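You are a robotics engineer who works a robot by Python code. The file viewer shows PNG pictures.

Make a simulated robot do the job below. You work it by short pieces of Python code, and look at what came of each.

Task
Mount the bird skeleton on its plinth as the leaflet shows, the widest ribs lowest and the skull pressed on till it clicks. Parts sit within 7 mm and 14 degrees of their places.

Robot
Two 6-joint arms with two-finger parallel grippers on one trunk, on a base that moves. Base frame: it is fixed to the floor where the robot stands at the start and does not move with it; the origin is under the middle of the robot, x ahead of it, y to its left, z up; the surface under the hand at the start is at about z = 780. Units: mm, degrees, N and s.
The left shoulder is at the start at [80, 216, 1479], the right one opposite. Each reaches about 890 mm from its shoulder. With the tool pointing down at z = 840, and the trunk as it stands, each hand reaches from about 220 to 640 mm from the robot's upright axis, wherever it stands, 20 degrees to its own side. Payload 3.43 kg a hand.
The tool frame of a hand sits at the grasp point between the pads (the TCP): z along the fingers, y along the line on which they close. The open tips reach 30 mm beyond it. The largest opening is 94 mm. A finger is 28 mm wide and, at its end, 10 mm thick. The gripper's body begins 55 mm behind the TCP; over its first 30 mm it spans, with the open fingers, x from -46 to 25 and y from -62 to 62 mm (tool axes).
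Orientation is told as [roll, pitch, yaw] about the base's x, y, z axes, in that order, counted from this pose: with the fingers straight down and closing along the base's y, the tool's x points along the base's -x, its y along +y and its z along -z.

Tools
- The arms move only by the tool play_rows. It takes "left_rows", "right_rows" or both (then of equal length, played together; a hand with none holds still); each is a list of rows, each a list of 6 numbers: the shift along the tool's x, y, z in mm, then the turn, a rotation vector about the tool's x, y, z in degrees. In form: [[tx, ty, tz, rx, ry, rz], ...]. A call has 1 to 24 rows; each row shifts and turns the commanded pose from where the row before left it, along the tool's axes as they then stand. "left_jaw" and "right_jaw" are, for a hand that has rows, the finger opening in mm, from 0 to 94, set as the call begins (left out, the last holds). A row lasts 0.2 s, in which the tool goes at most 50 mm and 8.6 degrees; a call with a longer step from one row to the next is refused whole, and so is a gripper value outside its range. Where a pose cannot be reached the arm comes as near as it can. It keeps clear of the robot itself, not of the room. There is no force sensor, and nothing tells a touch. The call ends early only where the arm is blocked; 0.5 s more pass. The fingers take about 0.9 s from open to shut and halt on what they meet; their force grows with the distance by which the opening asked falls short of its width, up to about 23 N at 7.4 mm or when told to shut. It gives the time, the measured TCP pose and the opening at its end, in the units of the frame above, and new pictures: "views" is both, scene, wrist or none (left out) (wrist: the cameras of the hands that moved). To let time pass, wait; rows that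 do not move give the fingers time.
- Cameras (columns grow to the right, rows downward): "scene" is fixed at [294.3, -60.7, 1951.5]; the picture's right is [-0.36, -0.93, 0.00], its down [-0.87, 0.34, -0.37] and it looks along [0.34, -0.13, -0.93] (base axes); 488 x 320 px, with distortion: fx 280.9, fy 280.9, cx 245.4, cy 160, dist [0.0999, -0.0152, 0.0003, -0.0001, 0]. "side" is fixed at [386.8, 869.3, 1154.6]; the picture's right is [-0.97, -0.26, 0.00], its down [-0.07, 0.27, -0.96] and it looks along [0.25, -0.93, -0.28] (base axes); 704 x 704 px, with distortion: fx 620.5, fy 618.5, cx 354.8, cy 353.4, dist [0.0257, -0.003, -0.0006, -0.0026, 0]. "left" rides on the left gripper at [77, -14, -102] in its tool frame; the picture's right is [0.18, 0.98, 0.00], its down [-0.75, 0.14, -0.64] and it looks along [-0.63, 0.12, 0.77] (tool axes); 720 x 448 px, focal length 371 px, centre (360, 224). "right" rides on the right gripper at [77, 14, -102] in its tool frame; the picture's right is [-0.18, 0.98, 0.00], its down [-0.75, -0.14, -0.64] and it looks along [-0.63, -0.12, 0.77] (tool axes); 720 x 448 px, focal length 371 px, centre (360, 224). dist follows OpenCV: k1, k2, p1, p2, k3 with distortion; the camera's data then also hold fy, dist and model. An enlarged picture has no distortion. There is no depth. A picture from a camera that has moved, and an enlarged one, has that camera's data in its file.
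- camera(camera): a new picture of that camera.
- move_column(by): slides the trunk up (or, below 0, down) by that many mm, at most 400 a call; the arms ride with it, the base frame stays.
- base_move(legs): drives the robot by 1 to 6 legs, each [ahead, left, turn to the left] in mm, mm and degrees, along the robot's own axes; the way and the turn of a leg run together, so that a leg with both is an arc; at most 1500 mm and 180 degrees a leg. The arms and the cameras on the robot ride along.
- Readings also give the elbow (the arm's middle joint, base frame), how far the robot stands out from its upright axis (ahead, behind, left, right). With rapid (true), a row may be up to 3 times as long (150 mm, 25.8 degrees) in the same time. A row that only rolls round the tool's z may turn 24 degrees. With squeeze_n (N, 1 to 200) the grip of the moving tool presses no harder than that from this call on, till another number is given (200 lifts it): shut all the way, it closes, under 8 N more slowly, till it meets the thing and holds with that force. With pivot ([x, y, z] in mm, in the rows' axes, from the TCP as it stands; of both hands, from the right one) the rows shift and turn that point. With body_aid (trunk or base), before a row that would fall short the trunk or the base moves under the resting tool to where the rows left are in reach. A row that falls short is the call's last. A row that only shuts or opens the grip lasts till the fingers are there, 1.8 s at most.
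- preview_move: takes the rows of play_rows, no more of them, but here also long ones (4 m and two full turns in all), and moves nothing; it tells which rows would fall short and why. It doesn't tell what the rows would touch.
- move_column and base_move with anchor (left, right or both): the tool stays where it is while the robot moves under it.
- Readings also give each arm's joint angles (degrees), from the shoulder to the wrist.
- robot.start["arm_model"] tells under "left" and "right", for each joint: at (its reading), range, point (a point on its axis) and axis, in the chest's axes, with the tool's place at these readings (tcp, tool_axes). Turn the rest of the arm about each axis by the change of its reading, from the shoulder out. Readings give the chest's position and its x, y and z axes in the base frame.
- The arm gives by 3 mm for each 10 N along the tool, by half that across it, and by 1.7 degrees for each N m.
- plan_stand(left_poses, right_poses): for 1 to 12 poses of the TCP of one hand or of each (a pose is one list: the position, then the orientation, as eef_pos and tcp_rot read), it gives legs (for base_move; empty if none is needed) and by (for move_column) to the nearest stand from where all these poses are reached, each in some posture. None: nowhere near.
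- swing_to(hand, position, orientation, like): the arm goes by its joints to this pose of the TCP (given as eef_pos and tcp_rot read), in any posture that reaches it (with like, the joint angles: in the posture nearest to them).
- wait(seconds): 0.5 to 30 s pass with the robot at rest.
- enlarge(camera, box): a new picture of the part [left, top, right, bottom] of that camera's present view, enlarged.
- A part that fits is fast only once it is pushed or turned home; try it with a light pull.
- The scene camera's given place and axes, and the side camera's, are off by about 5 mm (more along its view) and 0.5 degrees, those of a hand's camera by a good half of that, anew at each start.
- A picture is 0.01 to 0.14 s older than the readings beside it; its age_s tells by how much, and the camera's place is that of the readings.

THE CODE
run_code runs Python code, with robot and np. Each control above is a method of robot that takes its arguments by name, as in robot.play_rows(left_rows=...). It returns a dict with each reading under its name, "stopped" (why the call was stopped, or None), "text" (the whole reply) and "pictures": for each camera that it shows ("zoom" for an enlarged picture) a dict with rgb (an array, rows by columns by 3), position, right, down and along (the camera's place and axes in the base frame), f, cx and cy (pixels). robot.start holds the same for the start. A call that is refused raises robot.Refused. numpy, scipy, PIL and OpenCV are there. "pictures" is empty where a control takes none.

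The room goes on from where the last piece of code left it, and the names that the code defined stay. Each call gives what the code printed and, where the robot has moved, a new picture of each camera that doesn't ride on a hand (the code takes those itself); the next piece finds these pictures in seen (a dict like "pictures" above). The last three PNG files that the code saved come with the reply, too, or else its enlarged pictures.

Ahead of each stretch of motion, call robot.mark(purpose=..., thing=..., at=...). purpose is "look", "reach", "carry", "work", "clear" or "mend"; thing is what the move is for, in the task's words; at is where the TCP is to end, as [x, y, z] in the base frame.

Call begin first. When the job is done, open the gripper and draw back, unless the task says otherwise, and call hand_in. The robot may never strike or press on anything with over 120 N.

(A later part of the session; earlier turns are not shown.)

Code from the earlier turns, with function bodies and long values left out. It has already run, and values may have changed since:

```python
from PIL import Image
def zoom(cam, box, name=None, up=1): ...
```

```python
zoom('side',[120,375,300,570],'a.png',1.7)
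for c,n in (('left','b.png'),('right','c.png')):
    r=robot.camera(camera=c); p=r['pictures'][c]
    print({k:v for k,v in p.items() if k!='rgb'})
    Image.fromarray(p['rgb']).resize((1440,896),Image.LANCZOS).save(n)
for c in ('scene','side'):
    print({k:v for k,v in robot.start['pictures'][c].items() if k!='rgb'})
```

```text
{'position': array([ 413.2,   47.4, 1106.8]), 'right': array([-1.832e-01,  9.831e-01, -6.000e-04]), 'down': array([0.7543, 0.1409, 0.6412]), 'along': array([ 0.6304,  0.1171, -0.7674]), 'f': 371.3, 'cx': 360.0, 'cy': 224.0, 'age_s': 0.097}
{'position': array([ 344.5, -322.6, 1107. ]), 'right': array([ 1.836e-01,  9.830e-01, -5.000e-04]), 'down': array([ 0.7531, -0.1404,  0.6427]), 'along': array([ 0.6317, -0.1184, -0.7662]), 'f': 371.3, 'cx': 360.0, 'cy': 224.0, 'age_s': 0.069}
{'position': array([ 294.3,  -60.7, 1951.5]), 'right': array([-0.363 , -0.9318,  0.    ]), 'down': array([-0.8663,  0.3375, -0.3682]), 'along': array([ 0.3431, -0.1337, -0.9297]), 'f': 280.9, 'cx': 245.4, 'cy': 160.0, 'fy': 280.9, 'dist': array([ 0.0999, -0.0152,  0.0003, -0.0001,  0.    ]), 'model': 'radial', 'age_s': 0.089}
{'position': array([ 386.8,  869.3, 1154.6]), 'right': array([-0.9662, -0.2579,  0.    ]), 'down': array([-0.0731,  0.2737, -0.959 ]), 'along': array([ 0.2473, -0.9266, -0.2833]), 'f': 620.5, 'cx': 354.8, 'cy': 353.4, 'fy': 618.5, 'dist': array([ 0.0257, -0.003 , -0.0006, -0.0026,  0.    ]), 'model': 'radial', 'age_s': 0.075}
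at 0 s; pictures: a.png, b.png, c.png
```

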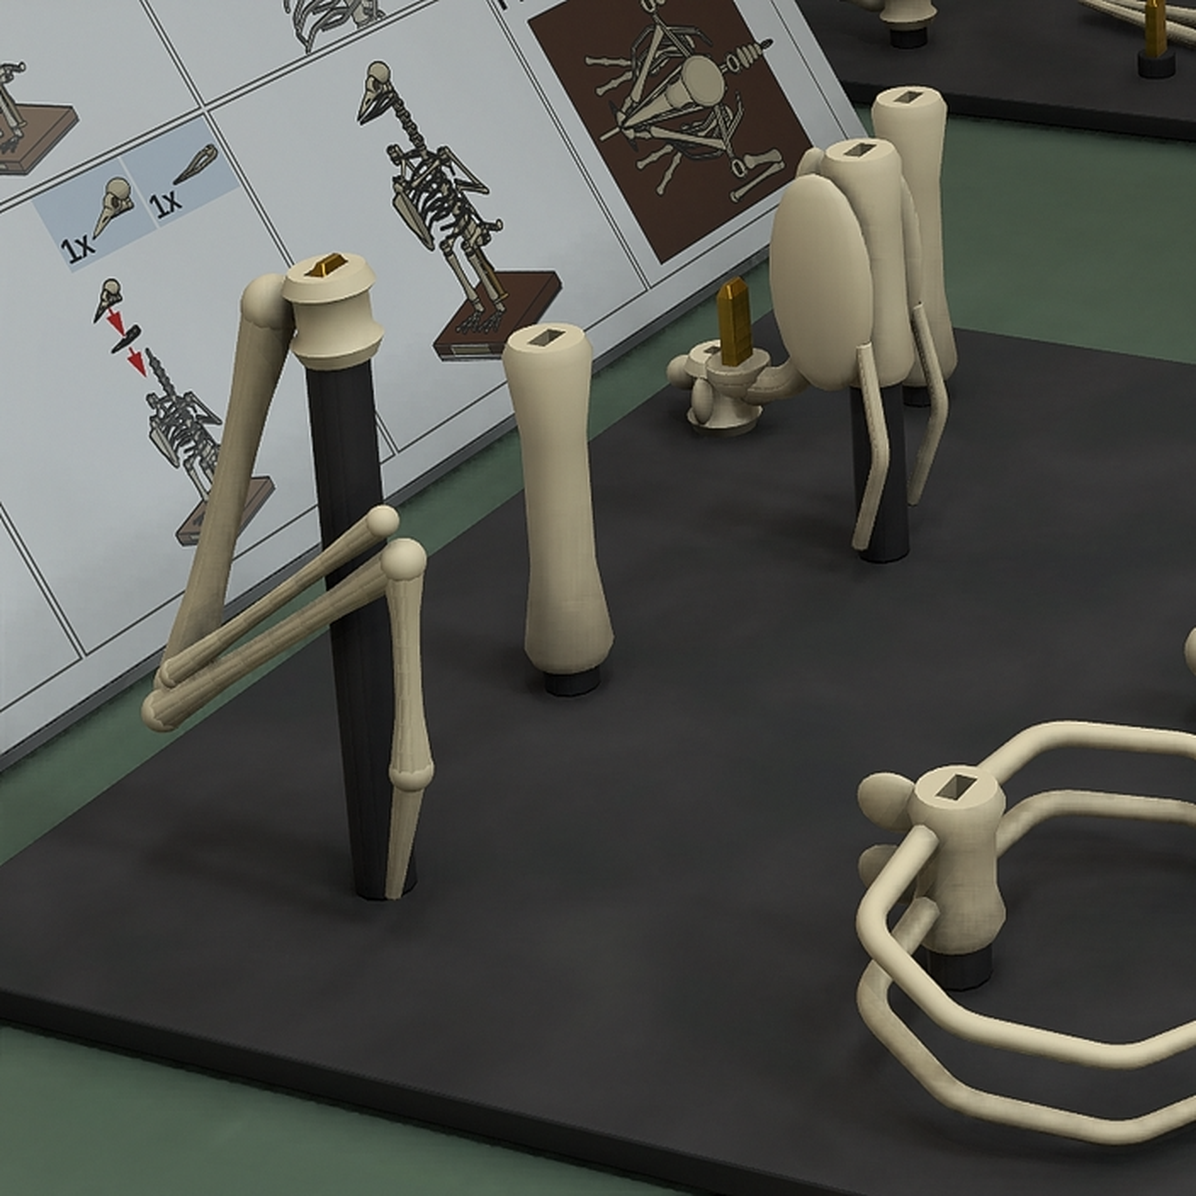

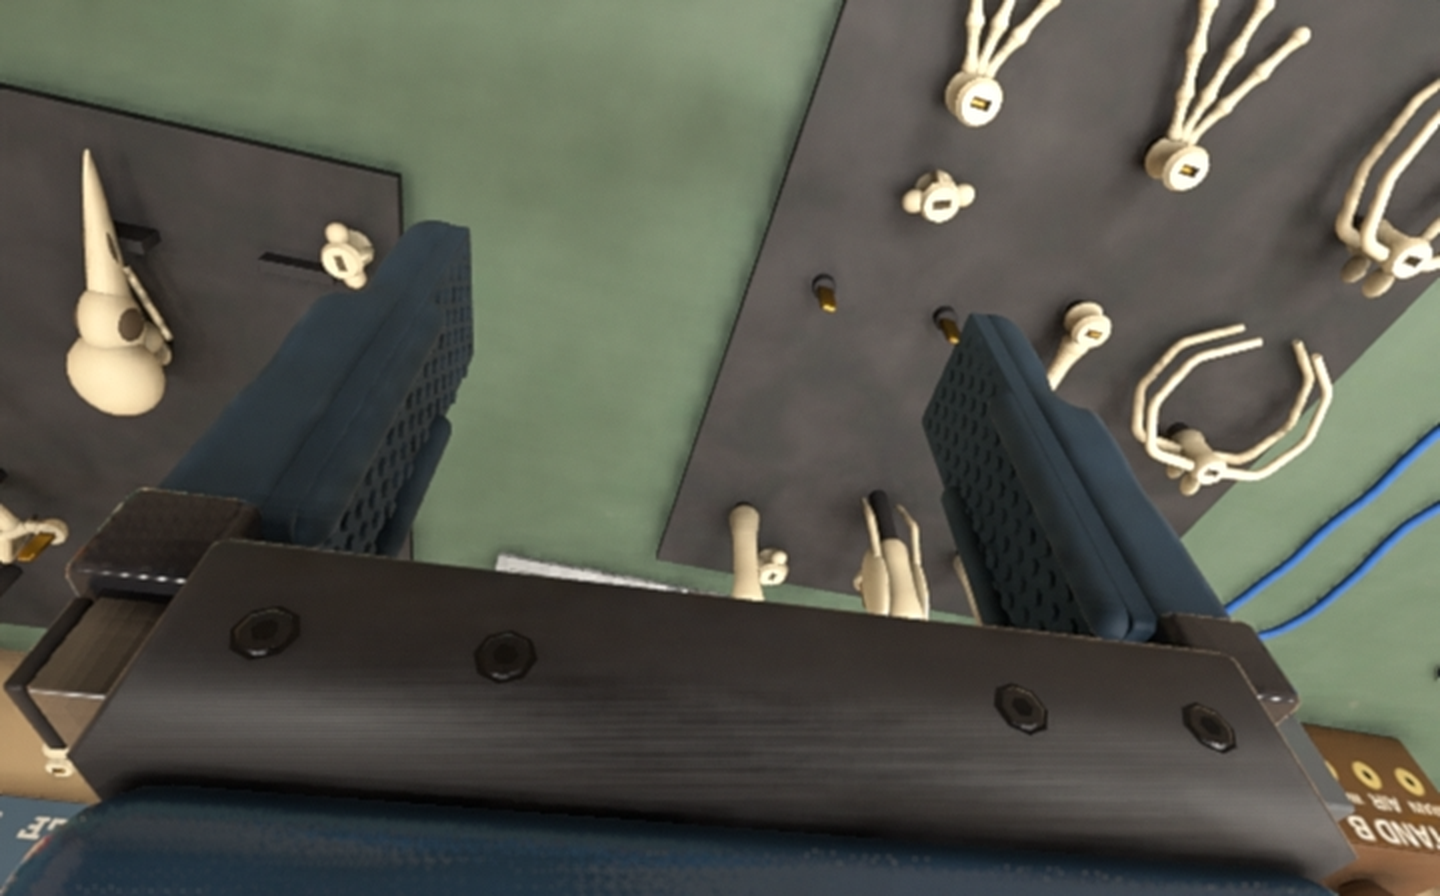

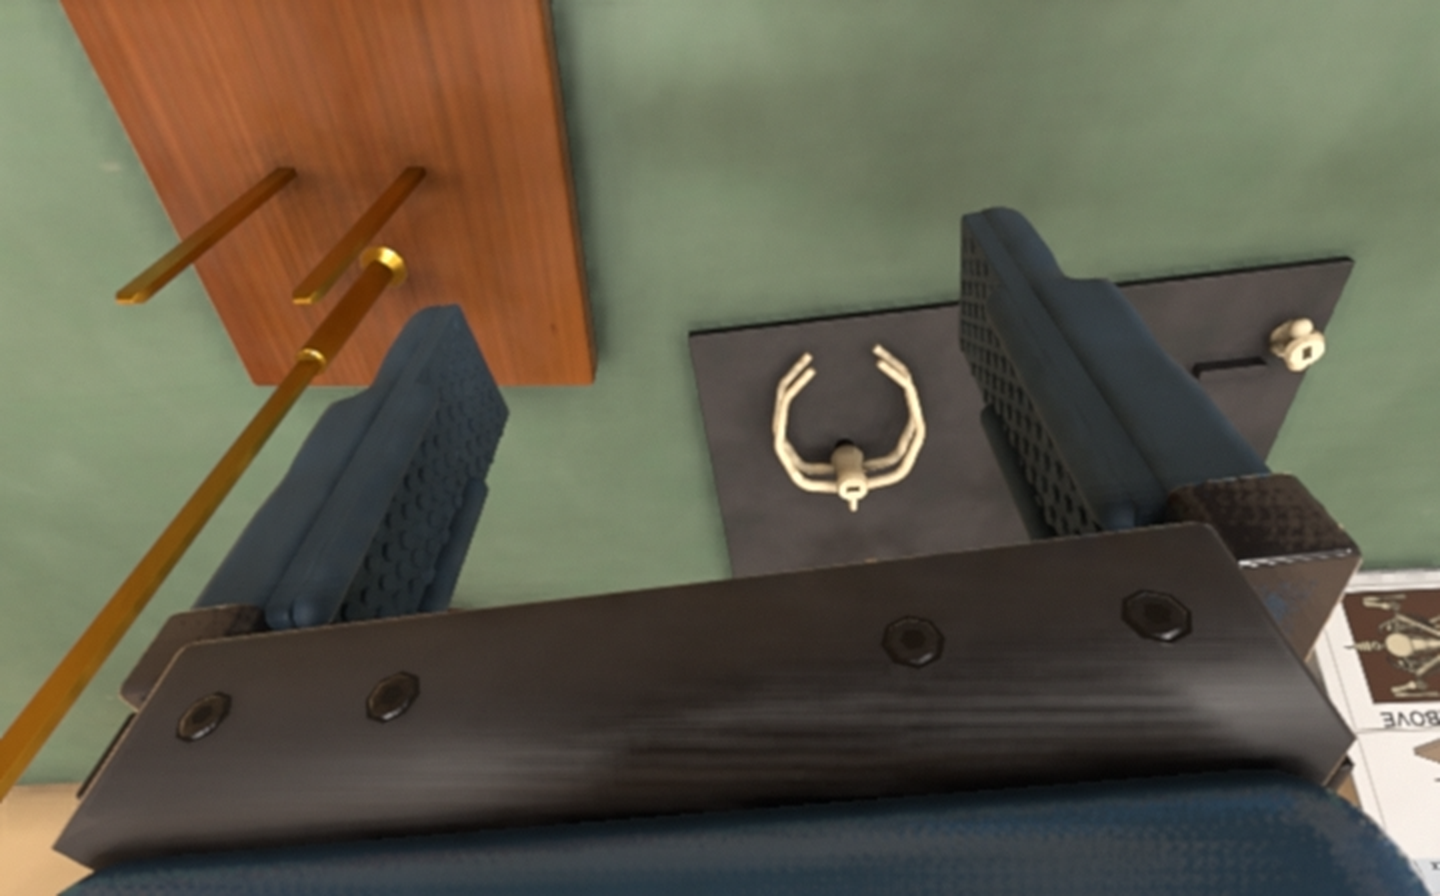

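```python
import time, cv2, pickle, os
from scipy.spatial.transform import Rotation as Rot
from scipy.optimize import least_squares
from PIL import ImageDraw
np.set_printoptions(precision=2, suppress=True, linewidth=160)
t=time.time(); z=zoom('side',[300,300,417,417]); print(time.time()-t, z['rgb'].shape,{k:v for k,v in z.items() if k!='rgb'})
t=time.time(); z=zoom('scene',[200,100,281,153]); print(time.time()-t, z['rgb'].shape,{k:v for k,v in z.items() if k!='rgb'})
t=time.time(); z=zoom('left',[400,30,520,105]); print(time.time()-t, z['rgb'].shape,{k:v for k,v in z.items() if k!='rgb'})
t=time.time(); z=zoom('left',[400,30,460,60]); print(time.time()-t, z['rgb'].shape,{k:v for k,v in z.items() if k!='rgb'})
print(os.cpu_count(), os.getcwd())
print([m for m in dir(robot) if not m.startswith('_')])
```

```text
1.912123203277588 (704, 704, 3) {'position': array([ 386.8,  869.3, 1154.6]), 'right': array([-0.97, -0.26,  0.  ]), 'down': array([-0.07,  0.27, -0.96]), 'along': array([ 0.25, -0.93, -0.28]), 'f': 3724.1, 'cx': 329.3, 'cy': 321.1, 'age_s': 0.075}
0.7210960388183594 (321, 488, 3) {'position': array([ 294.3,  -60.7, 1951.5]), 'right': array([-0.36, -0.93,  0.  ]), 'down': array([-0.87,  0.34, -0.37]), 'along': array([ 0.34, -0.13, -0.93]), 'f': 1695.9, 'cx': 273.1, 'cy': 362.0, 'age_s': 0.089}
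0.856642484664917 (448, 720, 3) {'position': array([ 413.2,   47.4, 1106.8]), 'right': array([-0.18,  0.98, -0.  ]), 'down': array([0.75, 0.14, 0.64]), 'along': array([ 0.63,  0.12, -0.77]), 'f': 2217.7, 'cx': -237.3, 'cy': 1158.8, 'age_s': 0.097}
0.7434372901916504 (448, 720, 3) {'position': array([ 413.2,   47.4, 1106.8]), 'right': array([-0.18,  0.98, -0.  ]), 'down': array([0.75, 0.14, 0.64]), 'along': array([ 0.63,  0.12, -0.77]), 'f': 4455.3, 'cx': -480.0, 'cy': 2372.0, 'age_s': 0.097}
2 /workdir/runs/start0
['Refused', 'start']
at 0 s; pictures: 024_zoom.png, 025_zoom.png, 026_zoom.png
```

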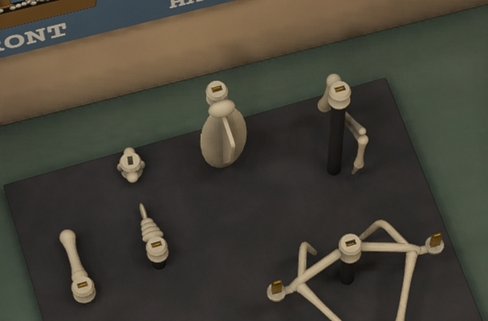

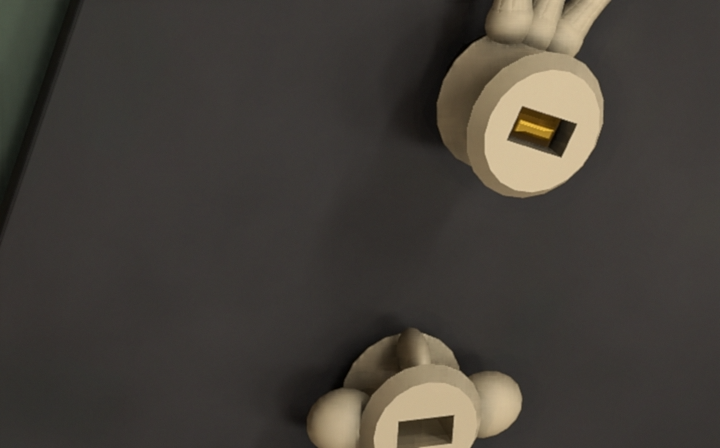

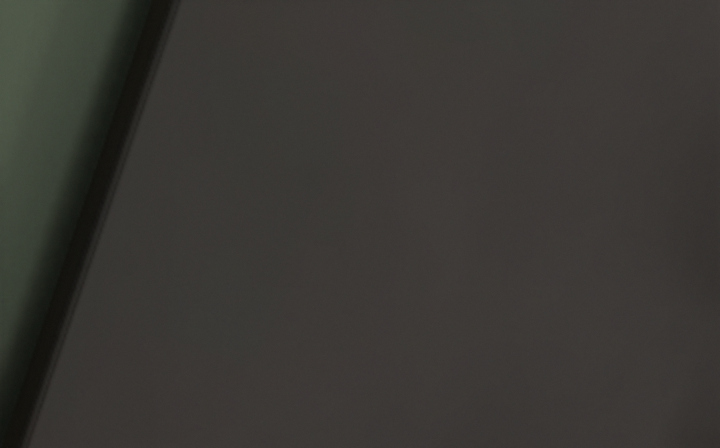

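```python
SIZE={'scene':(488,320),'side':(704,704),'left':(720,448),'right':(720,448)}
F0={'scene':280.9,'side':620.5,'left':371.3,'right':371.3}
def view_of(z,cam):
    return dict(cam=cam,p=np.array(z['position'],float),R=np.array([z['right'],z['down'],z['along']],float),f=z['f'],cx=z['cx'],cy=z['cy'],rgb=z['rgb'])
def mosaic(cam,box,s=6):
    W,H=SIZE[cam]; tw,th=int(W/s),int(H/s)
    l,t,r,b=box
    nx=max(1,int(np.ceil((r-l-tw)/(tw-8)))+1); ny=max(1,int(np.ceil((b-t-th)/(th-8)))+1)
    xs=np.linspace(l,max(l,r-tw),nx); ys=np.linspace(t,max(t,b-th),ny)
    zs=[]
    for y in ys:
        for x in xs:
            x=min(x,W-tw); y=min(y,H-th)
            zs.append(zoom(cam,[x,y,x+tw,y+th]))
    f=F0[cam]*s
    u0=min(-z['cx']/z['f'] for z in zs); u1=max((z['rgb'].shape[1]-z['cx'])/z['f'] for z in zs)
    v0=min(-z['cy']/z['f'] for z in zs); v1=max((z['rgb'].shape[0]-z['cy'])/z['f'] for z in zs)
    cx,cy=-u0*f,-v0*f; w,h=int((u1-u0)*f),int((v1-v0)*f)
    out=np.zeros((h,w,3),np.uint8)
    for z in zs:
        k=f/z['f']
        M=np.array([[k,0,cx+k*(0.5-z['cx'])-0.5],[0,k,cy+k*(0.5-z['cy'])-0.5]])
        im=cv2.warpAffine(z['rgb'],M,(w,h),flags=cv2.INTER_CUBIC)
        m=np.zeros(z['rgb'].shape[:2],np.uint8); m[3:-3,3:-3]=1
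        m=cv2.warpAffine(m,M,(w,h),flags=cv2.INTER_NEAREST)>0
        out[m]=im[m]
    v=view_of(zs[0],cam); v.update(f=f,cx=cx,cy=cy,rgb=out)
    return v
V={}
t=time.time()
V['scene0']=mosaic('scene',[90,100,375,300]); print(time.time()-t)
V['side0']=mosaic('side',[80,200,560,630]); print(time.time()-t)
Image.fromarray(V['scene0']['rgb']).save('a.png')
print(V['scene0']['rgb'].shape,V['side0']['rgb'].shape)
```

```text
18.02613115310669
59.15125322341919
(1184, 1682, 3) (2581, 2872, 3)
at 0 s; pictures: a.png
```

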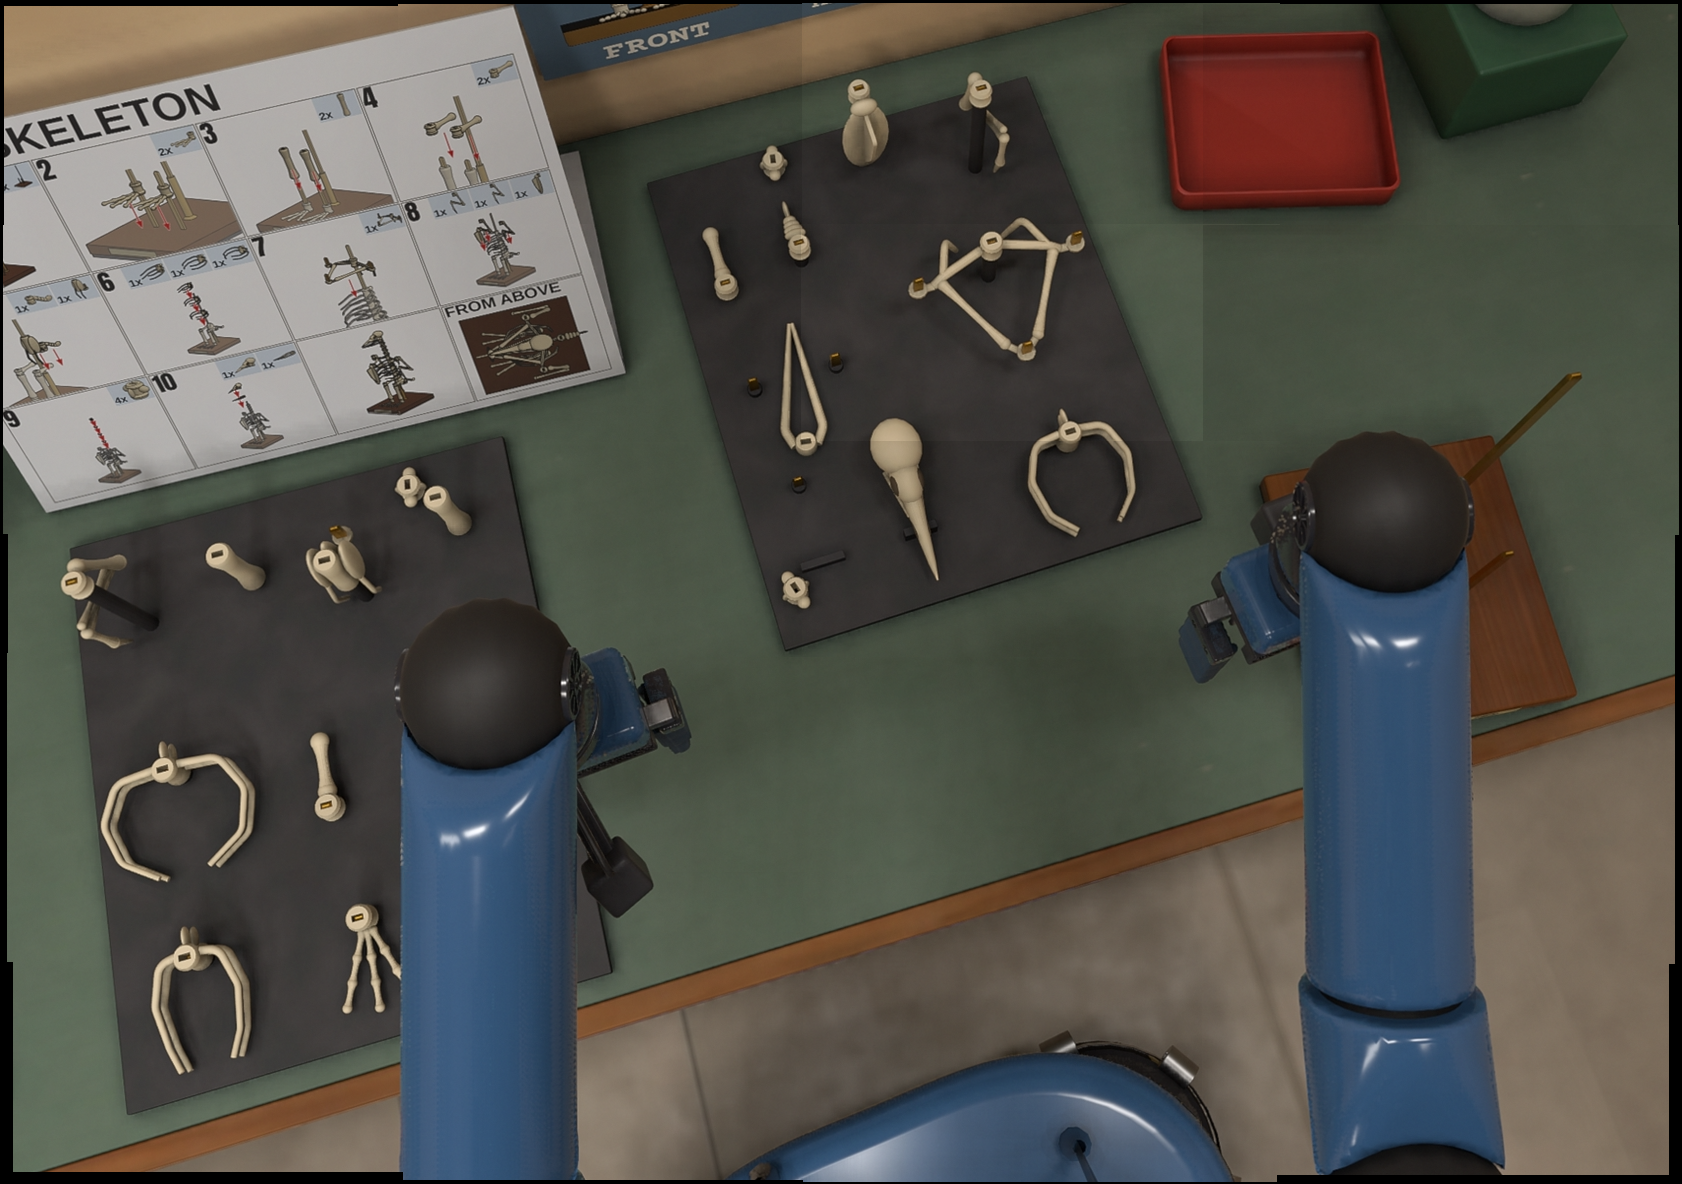

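```python
t=time.time()
V['left0']=mosaic('left',[0,0,720,320]); print(time.time()-t)
V['right0']=mosaic('right',[0,0,720,290]); print(time.time()-t)
pickle.dump(V,open('V.pkl','wb'))
def proj(v,P):
    P=np.asarray(P,float); q=(P-v['p'])@v['R'].T
    return np.stack([v['cx']+v['f']*q[...,0]/q[...,2], v['cy']+v['f']*q[...,1]/q[...,2]],-1)
def ray(v,uv):
    d=np.array([(uv[0]-v['cx'])/v['f'],(uv[1]-v['cy'])/v['f'],1.0])@v['R']
    return d/np.linalg.norm(d)
def onz(v,uv,z):
    d=ray(v,uv); return v['p']+d*(z-v['p'][2])/d[2]
def tri(obs):
    A=np.zeros((3,3)); b=np.zeros(3)
    for v,uv in obs:
        d=ray(v,uv); M=np.eye(3)-np.outer(d,d); A+=M; b+=M@v['p']
    P=np.linalg.solve(A,b)
    return P,[float(np.round(np.linalg.norm(np.cross(P-v['p'],ray(v,uv))),2)) for v,uv in obs]
def crop(v,c,half,k=3,marks=(),lines=(),label='',step=None,gain=1.0):
    # crop centred on c, enlarged k times, with pixel ticks of the view
    hx,hy=(half,half) if np.isscalar(half) else half
    x0,y0=int(round(c[0]-hx)),int(round(c[1]-hy))
    M=np.array([[k,0,k*(0.5-x0)-0.5],[0,k,k*(0.5-y0)-0.5]],float)
    im=cv2.warpAffine(v['rgb'],M,(int(2*hx*k),int(2*hy*k)),flags=cv2.INTER_CUBIC)
    if gain!=1: im=np.clip(im.astype(float)*gain,0,255).astype(np.uint8)
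    im=np.ascontiguousarray(im)
    for L in lines:
        col=(255,0,0)
        if isinstance(L,tuple): L,col=L
        pts=((np.asarray(L)-[x0,y0])*k-0.5)*16
        if np.abs(pts).max()<1e7: cv2.polylines(im,[np.round(pts).astype(np.int32)],False,col,1,cv2.LINE_AA,4)
    im=Image.fromarray(im); d=ImageDraw.Draw(im)
    step=step or (10 if k>=5 else 20 if k>=2 else 50 if k>=1 else 100)
    for x in range((x0//step+1)*step,int(x0+2*hx),step):
        d.line([((x-x0)*k,0),((x-x0)*k,6)],fill=(255,255,0)); d.text(((x-x0)*k-10,7),str(x),fill=(255,255,0))
    for y in range((y0//step+1)*step,int(y0+2*hy),step):
        d.line([(0,(y-y0)*k),(6,(y-y0)*k)],fill=(255,255,0)); d.text((8,(y-y0)*k-5),str(y),fill=(255,255,0))
    for m in marks:
        x,y=(m[0]-x0)*k,(m[1]-y0)*k
        for a,b in ((-7,-2),(2,7)):
            d.line([(x+a,y),(x+b,y)],fill=(0,255,255)); d.line([(x,y+a),(x,y+b)],fill=(0,255,255))
    if label: d.text((40,im.height-14),label,fill=(0,255,0))
    return im
def sheet(ims,name,cols=4):
    w=max(i.width for i in ims); h=max(i.height for i in ims)
    rows=(len(ims)+cols-1)//cols
    S=Image.new('RGB',(min(cols,len(ims))*w,rows*h))
    for n,i in enumerate(ims): S.paste(i,((n%cols)*w,(n//cols)*h))
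    S.save(name)
for k in V: print(k,V[k]['rgb'].shape,V[k]['cx'],V[k]['cy'])
v=V['side0']; h,w=v['rgb'].shape[:2]; crop(v,(w/2,h/2),(w/2,h/2),k=0.5).save('a.png')
v=V['left0']; h,w=v['rgb'].shape[:2]; crop(v,(w/2,h/2),(w/2,h/2),k=1/3,step=200).save('b.png')
v=V['right0']; h,w=v['rgb'].shape[:2]; crop(v,(w/2,h/2),(w/2,h/2),k=1/3,step=200).save('c.png')
```

```text
37.98560571670532
74.19470858573914
scene0 (1184, 1682, 3) 914.7882208875152 359.06002824858757
side0 (2581, 2872, 3) 1639.9664452894865 921.5465069539352
left0 (1922, 4320, 3) 2160.1939306877357 1344.12066798348
right0 (1742, 4320, 3) 2160.1939306877357 1344.12066798348
at 0 s; pictures: a.png, b.png, c.png
```

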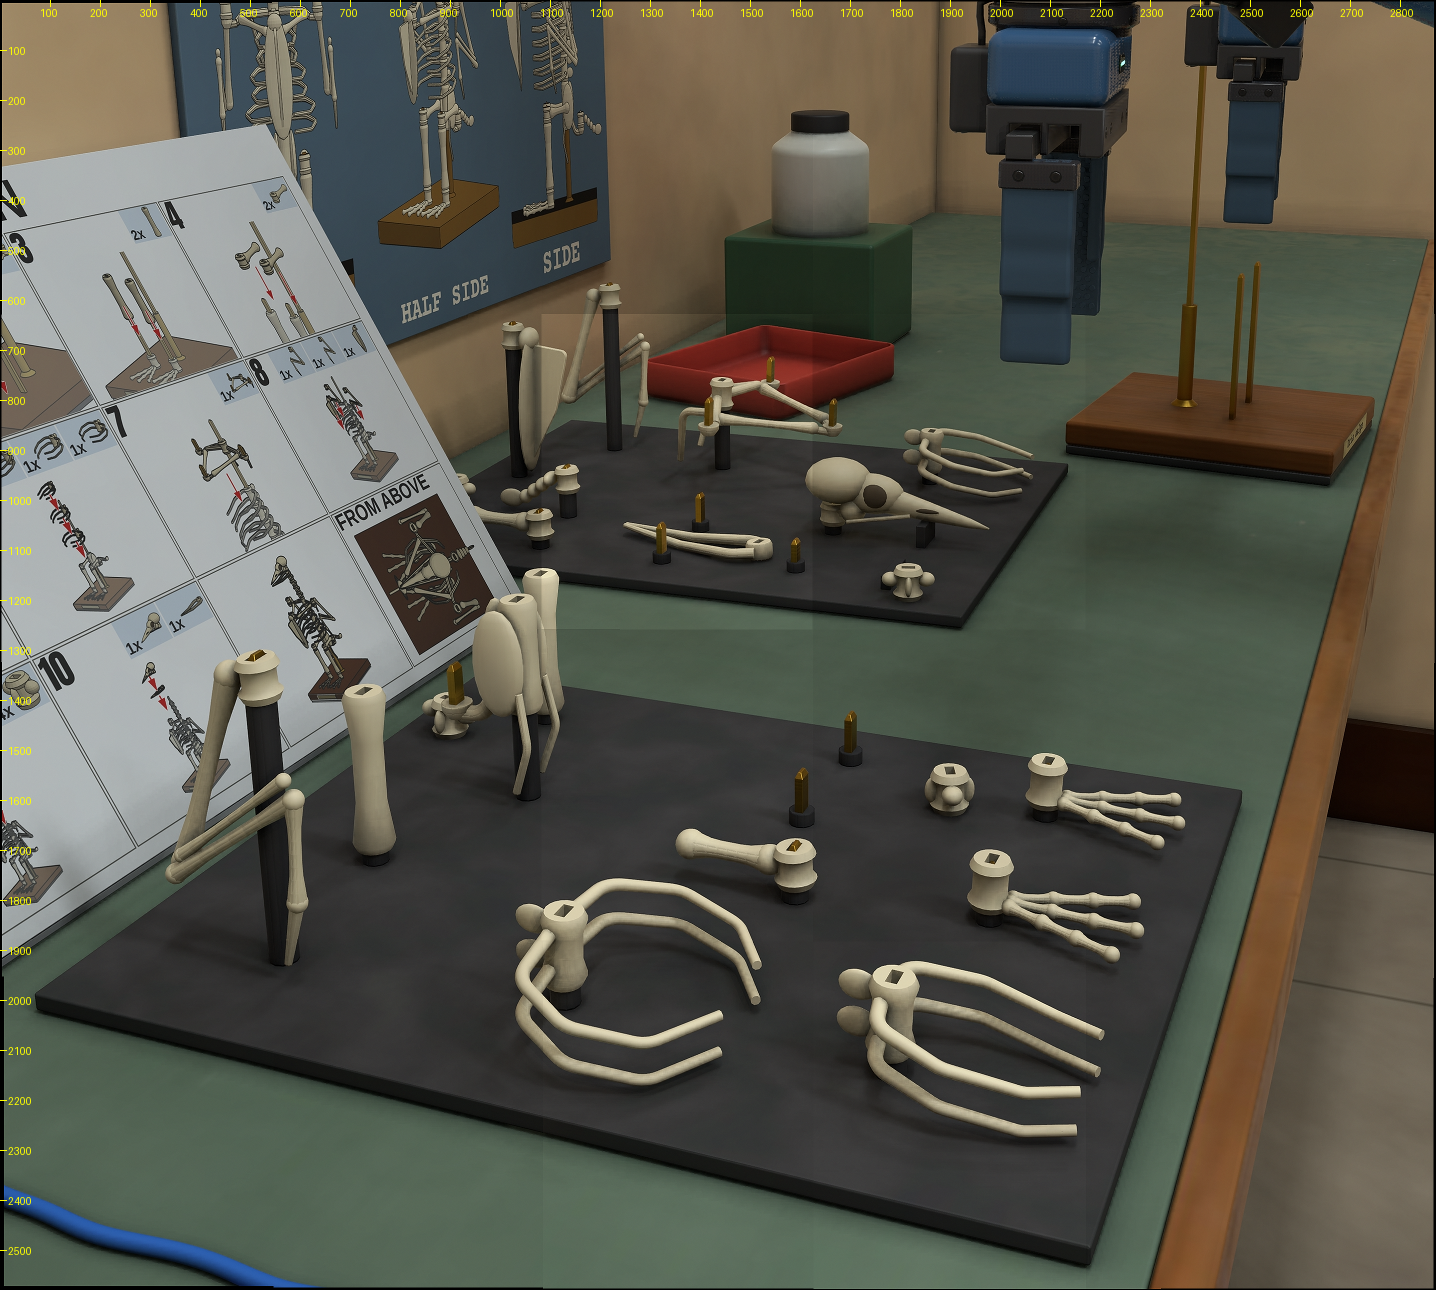

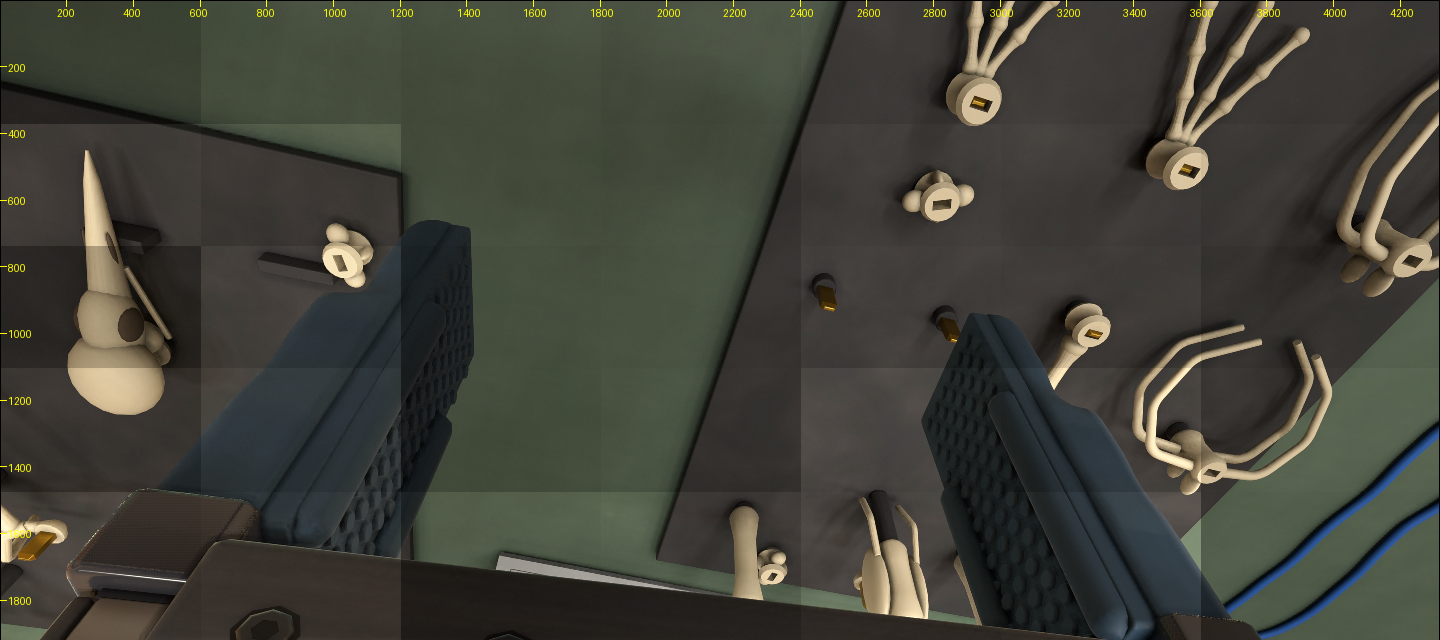

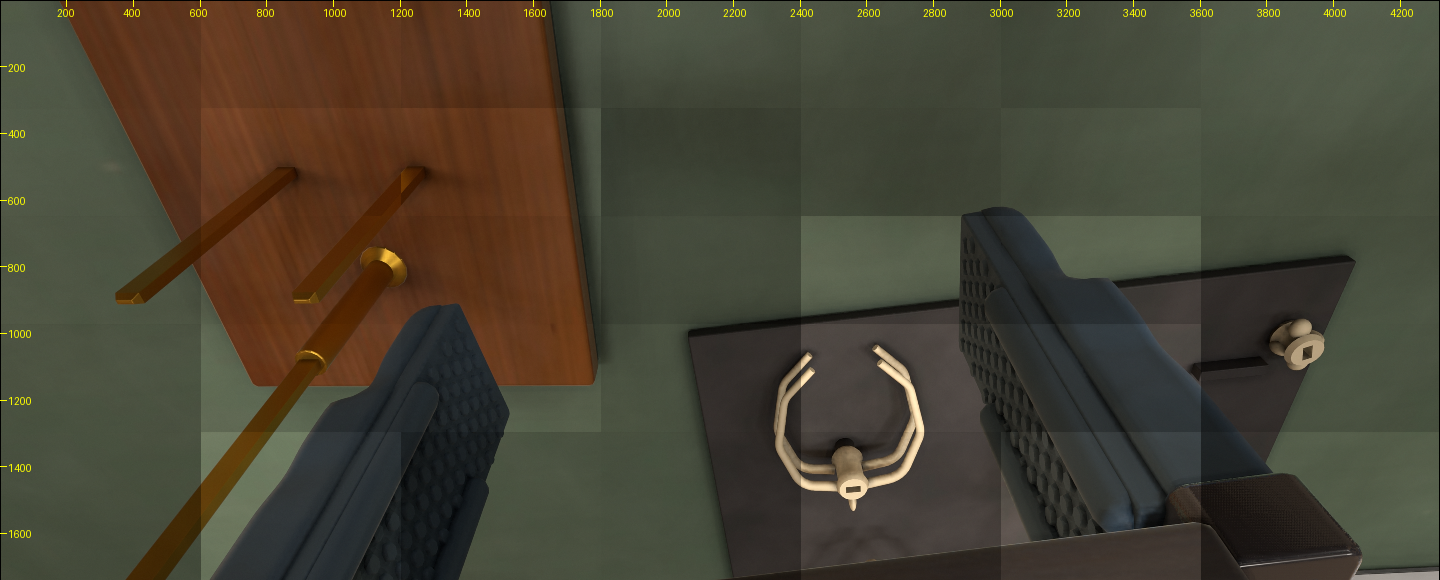

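```python
O={'scene0':dict(wingA=(71,582),shin1=(217,554),pelvis=(323,561),vertB=(407,485),shin2=(435,497),ribW=(163,769),thigh1=(327,805),ribN=(184,958),foot1=(358,917),thigh2=(725,283),vertD=(773,159),tail=(798,244),breast=(858,88),wingB=(981,90),shoulder=(991,242),jaw=(805,443),ribM=(1069,432),vertC=(795,587),main=(1575,375),legR=(1508,552),mRfr=(1201,517),mRfl=(785,648),mRbr=(1028,77),mLfl=(127,1113)),
'side0':dict(wingA=(514,1312),shin1=(728,1382),pelvis=(1034,1198),shin2=(1082,1146),ribW=(1128,1820),thigh1=(1588,1690),ribN=(1788,1952),foot1=(1984,1718),foot2=(2096,1522),vertA=(1898,1540),vertC=(1816,1136),jaw=(1518,1082),thigh2=(1078,1022),tail=(1134,934),breast=(1024,646),wingB=(1218,568),shoulder=(1444,760),ribM=(1862,860),legL=(2480,548),legR=(2514,524),mRfr=(2134,926),mRfl=(1922,1236),mRbr=(1146,840),mLfl=(2178,2496)),
'left0':dict(foot2=(2942,310),foot1=(3565,512),vertA=(2826,612),ribN=(4237,782),thigh1=(3283,1001),ribW=(3633,1419),vertB=(2315,1728),vertC=(1020,789),mRfl=(1203,530)),
'right0':dict(legR=(370,905),legL=(905,903),ribM=(2558,1467),vertC=(3922,1058),mRfr=(2066,1004),mRfl=(4063,782))}
sheet([crop(V['scene0'],p,20,k=6,marks=[p],label=n) for n,p in O['scene0'].items()],'a.png',6)
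sheet([crop(V['side0'],p,30,k=4,marks=[p],label=n,step=10) for n,p in O['side0'].items()],'b.png',6)
sheet([crop(V[k],p,60,k=2.5,marks=[p],label=k+n) for k in ('left0','right0') for n,p in O[k].items()],'c.png',5)
```

```text
at 0 s; pictures: a.png, b.png, c.png
```

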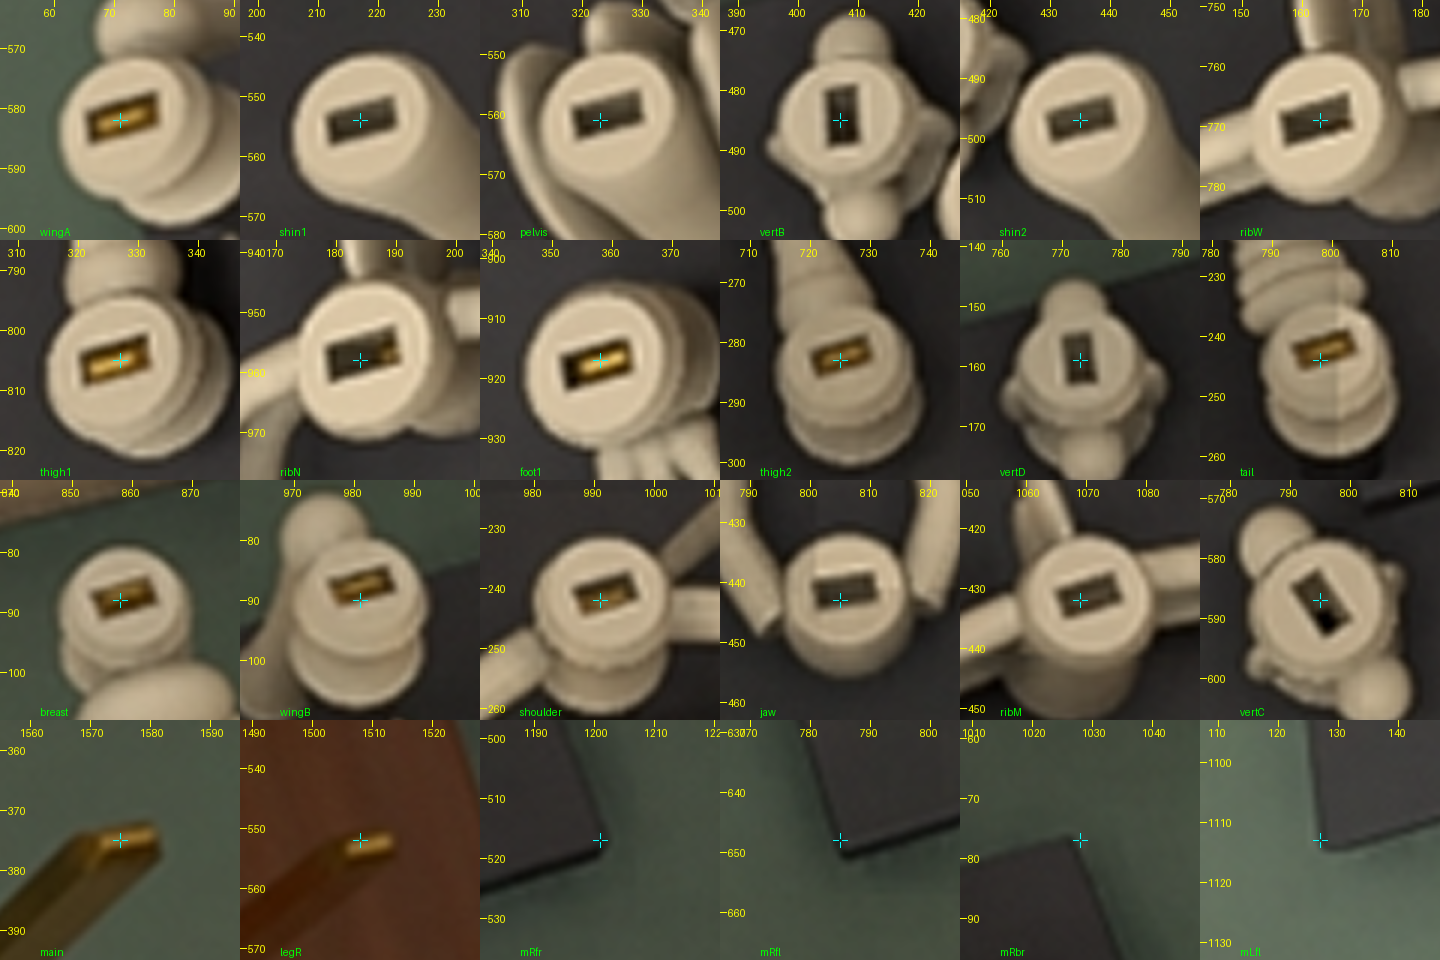

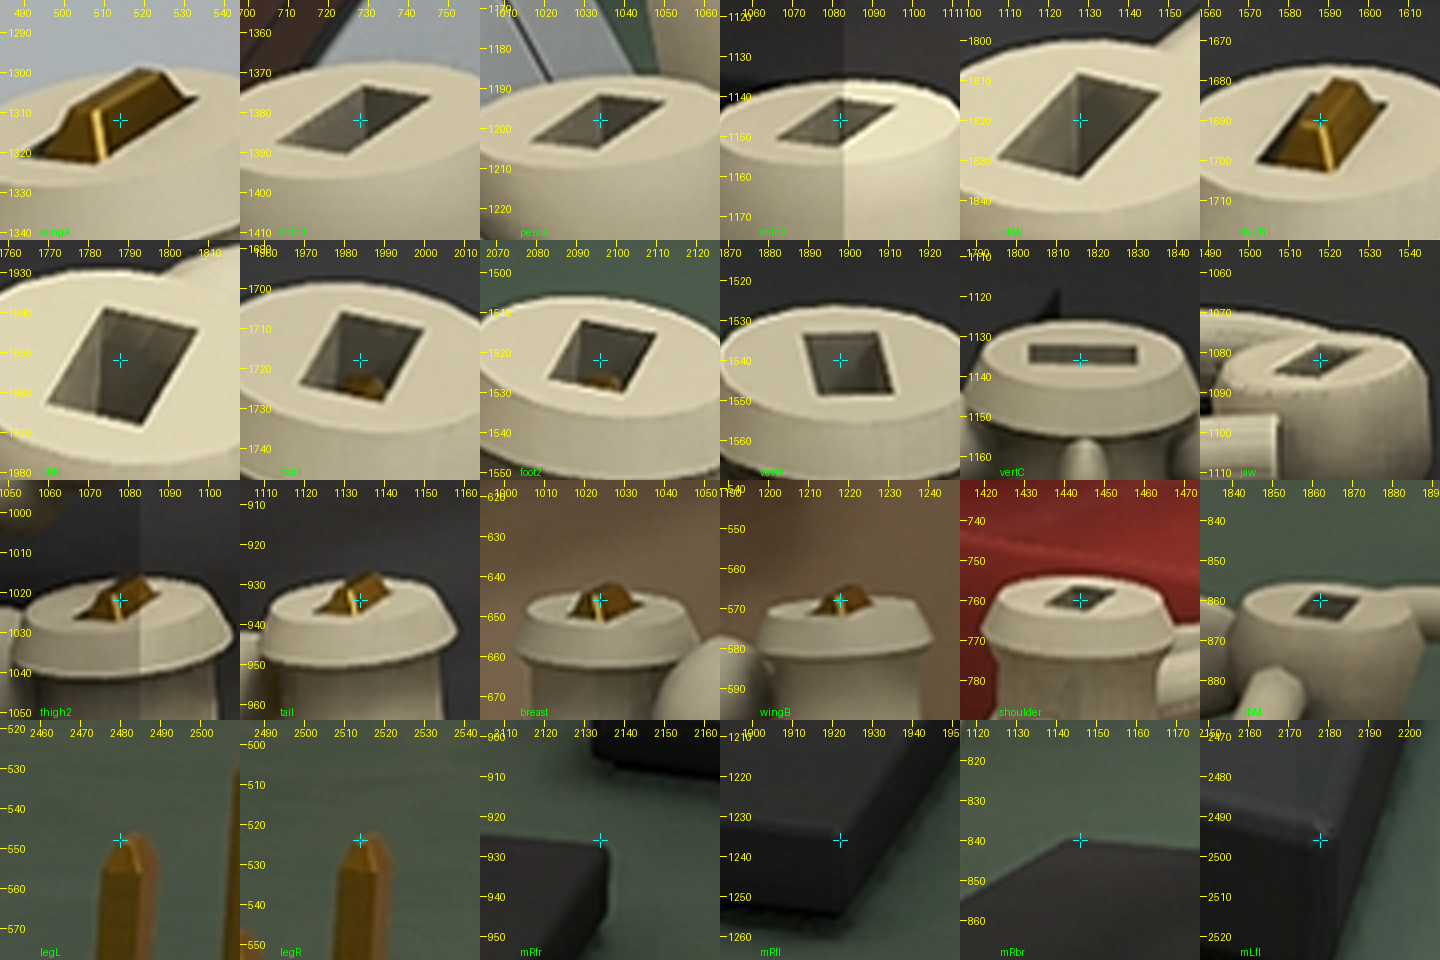

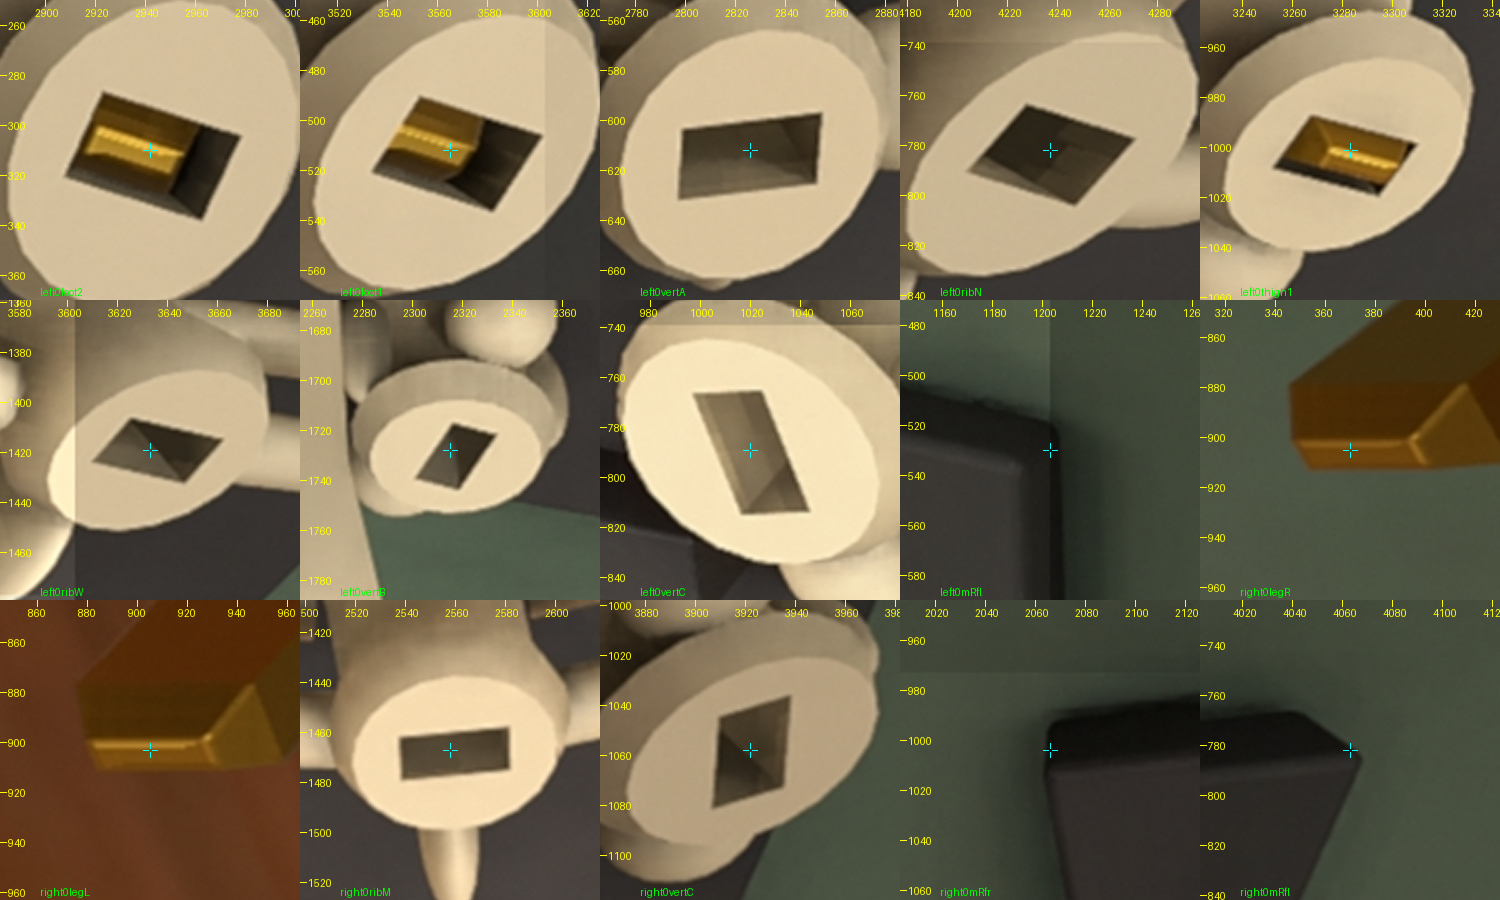

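```python
D={'scene0':dict(wingA=(.5,-.2),shin1=(.3,0),pelvis=(1.2,-.7),vertB=(.3,-.8),shin2=(.2,-.2),ribW=(-.7,-.3),thigh1=(-.8,0),ribN=(.7,-1.2),foot1=(-.5,.5),thigh2=(.3,-.7),vertD=(0,-.3),tail=(.7,-1.5),breast=(.7,-.3),wingB=(.3,-2.2),shoulder=(.8,-1.2),jaw=(.8,-1.7),ribM=(1.3,-.8),vertC=(.3,.3),main=(1,-.3),legR=(1.5,.8)),
'side0':dict(wingA=(-1.7,2),shin1=(-1.2,.4),pelvis=(-.4,.5),shin2=(-.9,.5),ribW=(0,1.7),thigh1=(.4,2.9),ribN=(.6,1.6),foot1=(.6,-.7),foot2=(.6,-1),vertA=(2,1),vertC=(.7,-1.4),jaw=(-.2,.2),thigh2=(-1.4,1.5),tail=(-1.5,.5),breast=(1.2,2),wingB=(.5,1.5),shoulder=(.5,-.6),ribM=(1.7,1.6),legL=(2.7,-1.2),legR=(1.7,-1)),
'left0':dict(foot2=(.9,2.3),foot1=(2.7,1.5),vertA=(0,2.4),ribN=(.3,1.9),thigh1=(-1.9,2),ribW=(3.3,.1),vertB=(2.4,2.6),vertC=(.7,.8)),
'right0':dict(legR=(2,0),legL=(0,0),ribM=(2,1.2),vertC=(.6,.7))}
OBS={k:{n:np.array(O[k][n])+np.array(d) for n,d in D[k].items()} for k in D}
names=sorted({n for k in OBS for n in OBS[k] if sum(n in OBS[j] for j in OBS)>=2})
P0={n:tri([(V[k],OBS[k][n]) for k in OBS if n in OBS[k]]) for n in names}
def adj(v,x):
    w=dict(v); w['p']=v['p']+x[:3]; w['R']=v['R']@Rot.from_rotvec(np.radians(x[3:6])).as_matrix().T
    return w
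ks=list(OBS)
sig={'scene0':(5,.5),'side0':(5,.5),'left0':(2.5,.3),'right0':(2.5,.3)}
same=[('thigh1','thigh2'),('foot1','foot2'),('shin1','shin2'),('wingA','wingB'),('vertA','vertB'),('vertA','vertC'),('ribW','ribN'),('ribW','ribM'),('legL','legR')]
def res(x,show=False):
    r=[]; P={n:x[24+3*i:27+3*i] for i,n in enumerate(names)}
    for i,k in enumerate(ks):
        w=adj(V[k],x[6*i:6*i+6]); r+=list(x[6*i:6*i+3]/sig[k][0])+list(x[6*i+3:6*i+6]/sig[k][1])
        for n,uv in OBS[k].items():
            if n in P:
                e=(proj(w,P[n])-uv)/(0.3 if k=='scene0' else 0.6); r+=list(e)
                if show and np.abs(e).max()>1.5: print(k,n,e)
    for a,b in same: r.append((P[a][2]-P[b][2])/0.2)
    return np.array(r)
x0=np.concatenate([np.zeros(24)]+[P0[n][0] for n in names])
s=least_squares(res,x0); res(s.x,True); print(s.cost)
for i,k in enumerate(ks): print(k,s.x[6*i:6*i+6])
PT={n:s.x[24+3*i:27+3*i] for i,n in enumerate(names)}
CORR={k:s.x[6*i:6*i+6] for i,k in enumerate(ks)}
W={k:adj(V[k],CORR[k]) for k in ks}
PT['vertD']=onz(W['scene0'],OBS['scene0']['vertD'],PT['vertC'][2])
for n in PT: print(n,PT[n],P0.get(n,[0,0])[1])
```

```text
5.537080816097746
scene0 [ 2.4  -0.82 -1.61 -0.06  0.22  0.2 ]
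side0 [-4.62  2.38  3.85 -0.07 -0.03 -0.12]
left0 [ 0.06 -0.83  0.1   0.29  0.03 -0.07]
right0 [ 0.5   0.44 -0.66 -0.22 -0.14 -0.25]
breast [ 890.82 -250.23  896.28] [0.37, 0.37]
foot1 [480.76 245.97 817.07] [1.05, 2.01, 2.88]
foot2 [472.34 156.28 817.08] [2.49, 2.49]
jaw [ 684.97 -130.34  801.23] [0.68, 0.68]
legL [ 426.8  -462.53  914.04] [2.43, 2.43]
legR [ 417.33 -513.65  914.05] [2.79, 4.04, 2.06]
pelvis [693.46 194.03 881.74] [0.4, 0.4]
ribM [ 616.47 -305.14  827.14] [1.98, 1.85, 1.5]
ribN [495.25 350.22 826.98] [1.4, 1.76, 3.02]
ribW [614.9  339.08 827.11] [1.7, 0.91, 2.31]
shin1 [729.22 262.91 864.83] [0.87, 0.87]
shin2 [715.71 118.25 864.86] [0.26, 0.26]
shoulder [ 762.2  -303.22  853.61] [0.92, 0.92]
tail [ 825.27 -176.36  823.  ] [0.41, 0.41]
thigh1 [557.31 248.78 813.09] [1.05, 1.48, 2.4]
thigh2 [ 818.91 -115.9   813.  ] [0.26, 0.26]
vertA [513.6  159.33 808.83] [2.13, 2.13]
vertB [753.47 143.5  808.85] [0.25, 0.25]
vertC [585.04 -87.18 808.81] [0.92, 3.29, 3.32, 3.64]
wingA [726.47 338.93 909.9 ] [1.18, 1.18]
wingB [ 851.98 -328.74  909.93] [0.83, 0.83]
vertD [ 905.41 -183.31  808.81] 0
at 0 s; pictures: none, as the robot has not moved
```

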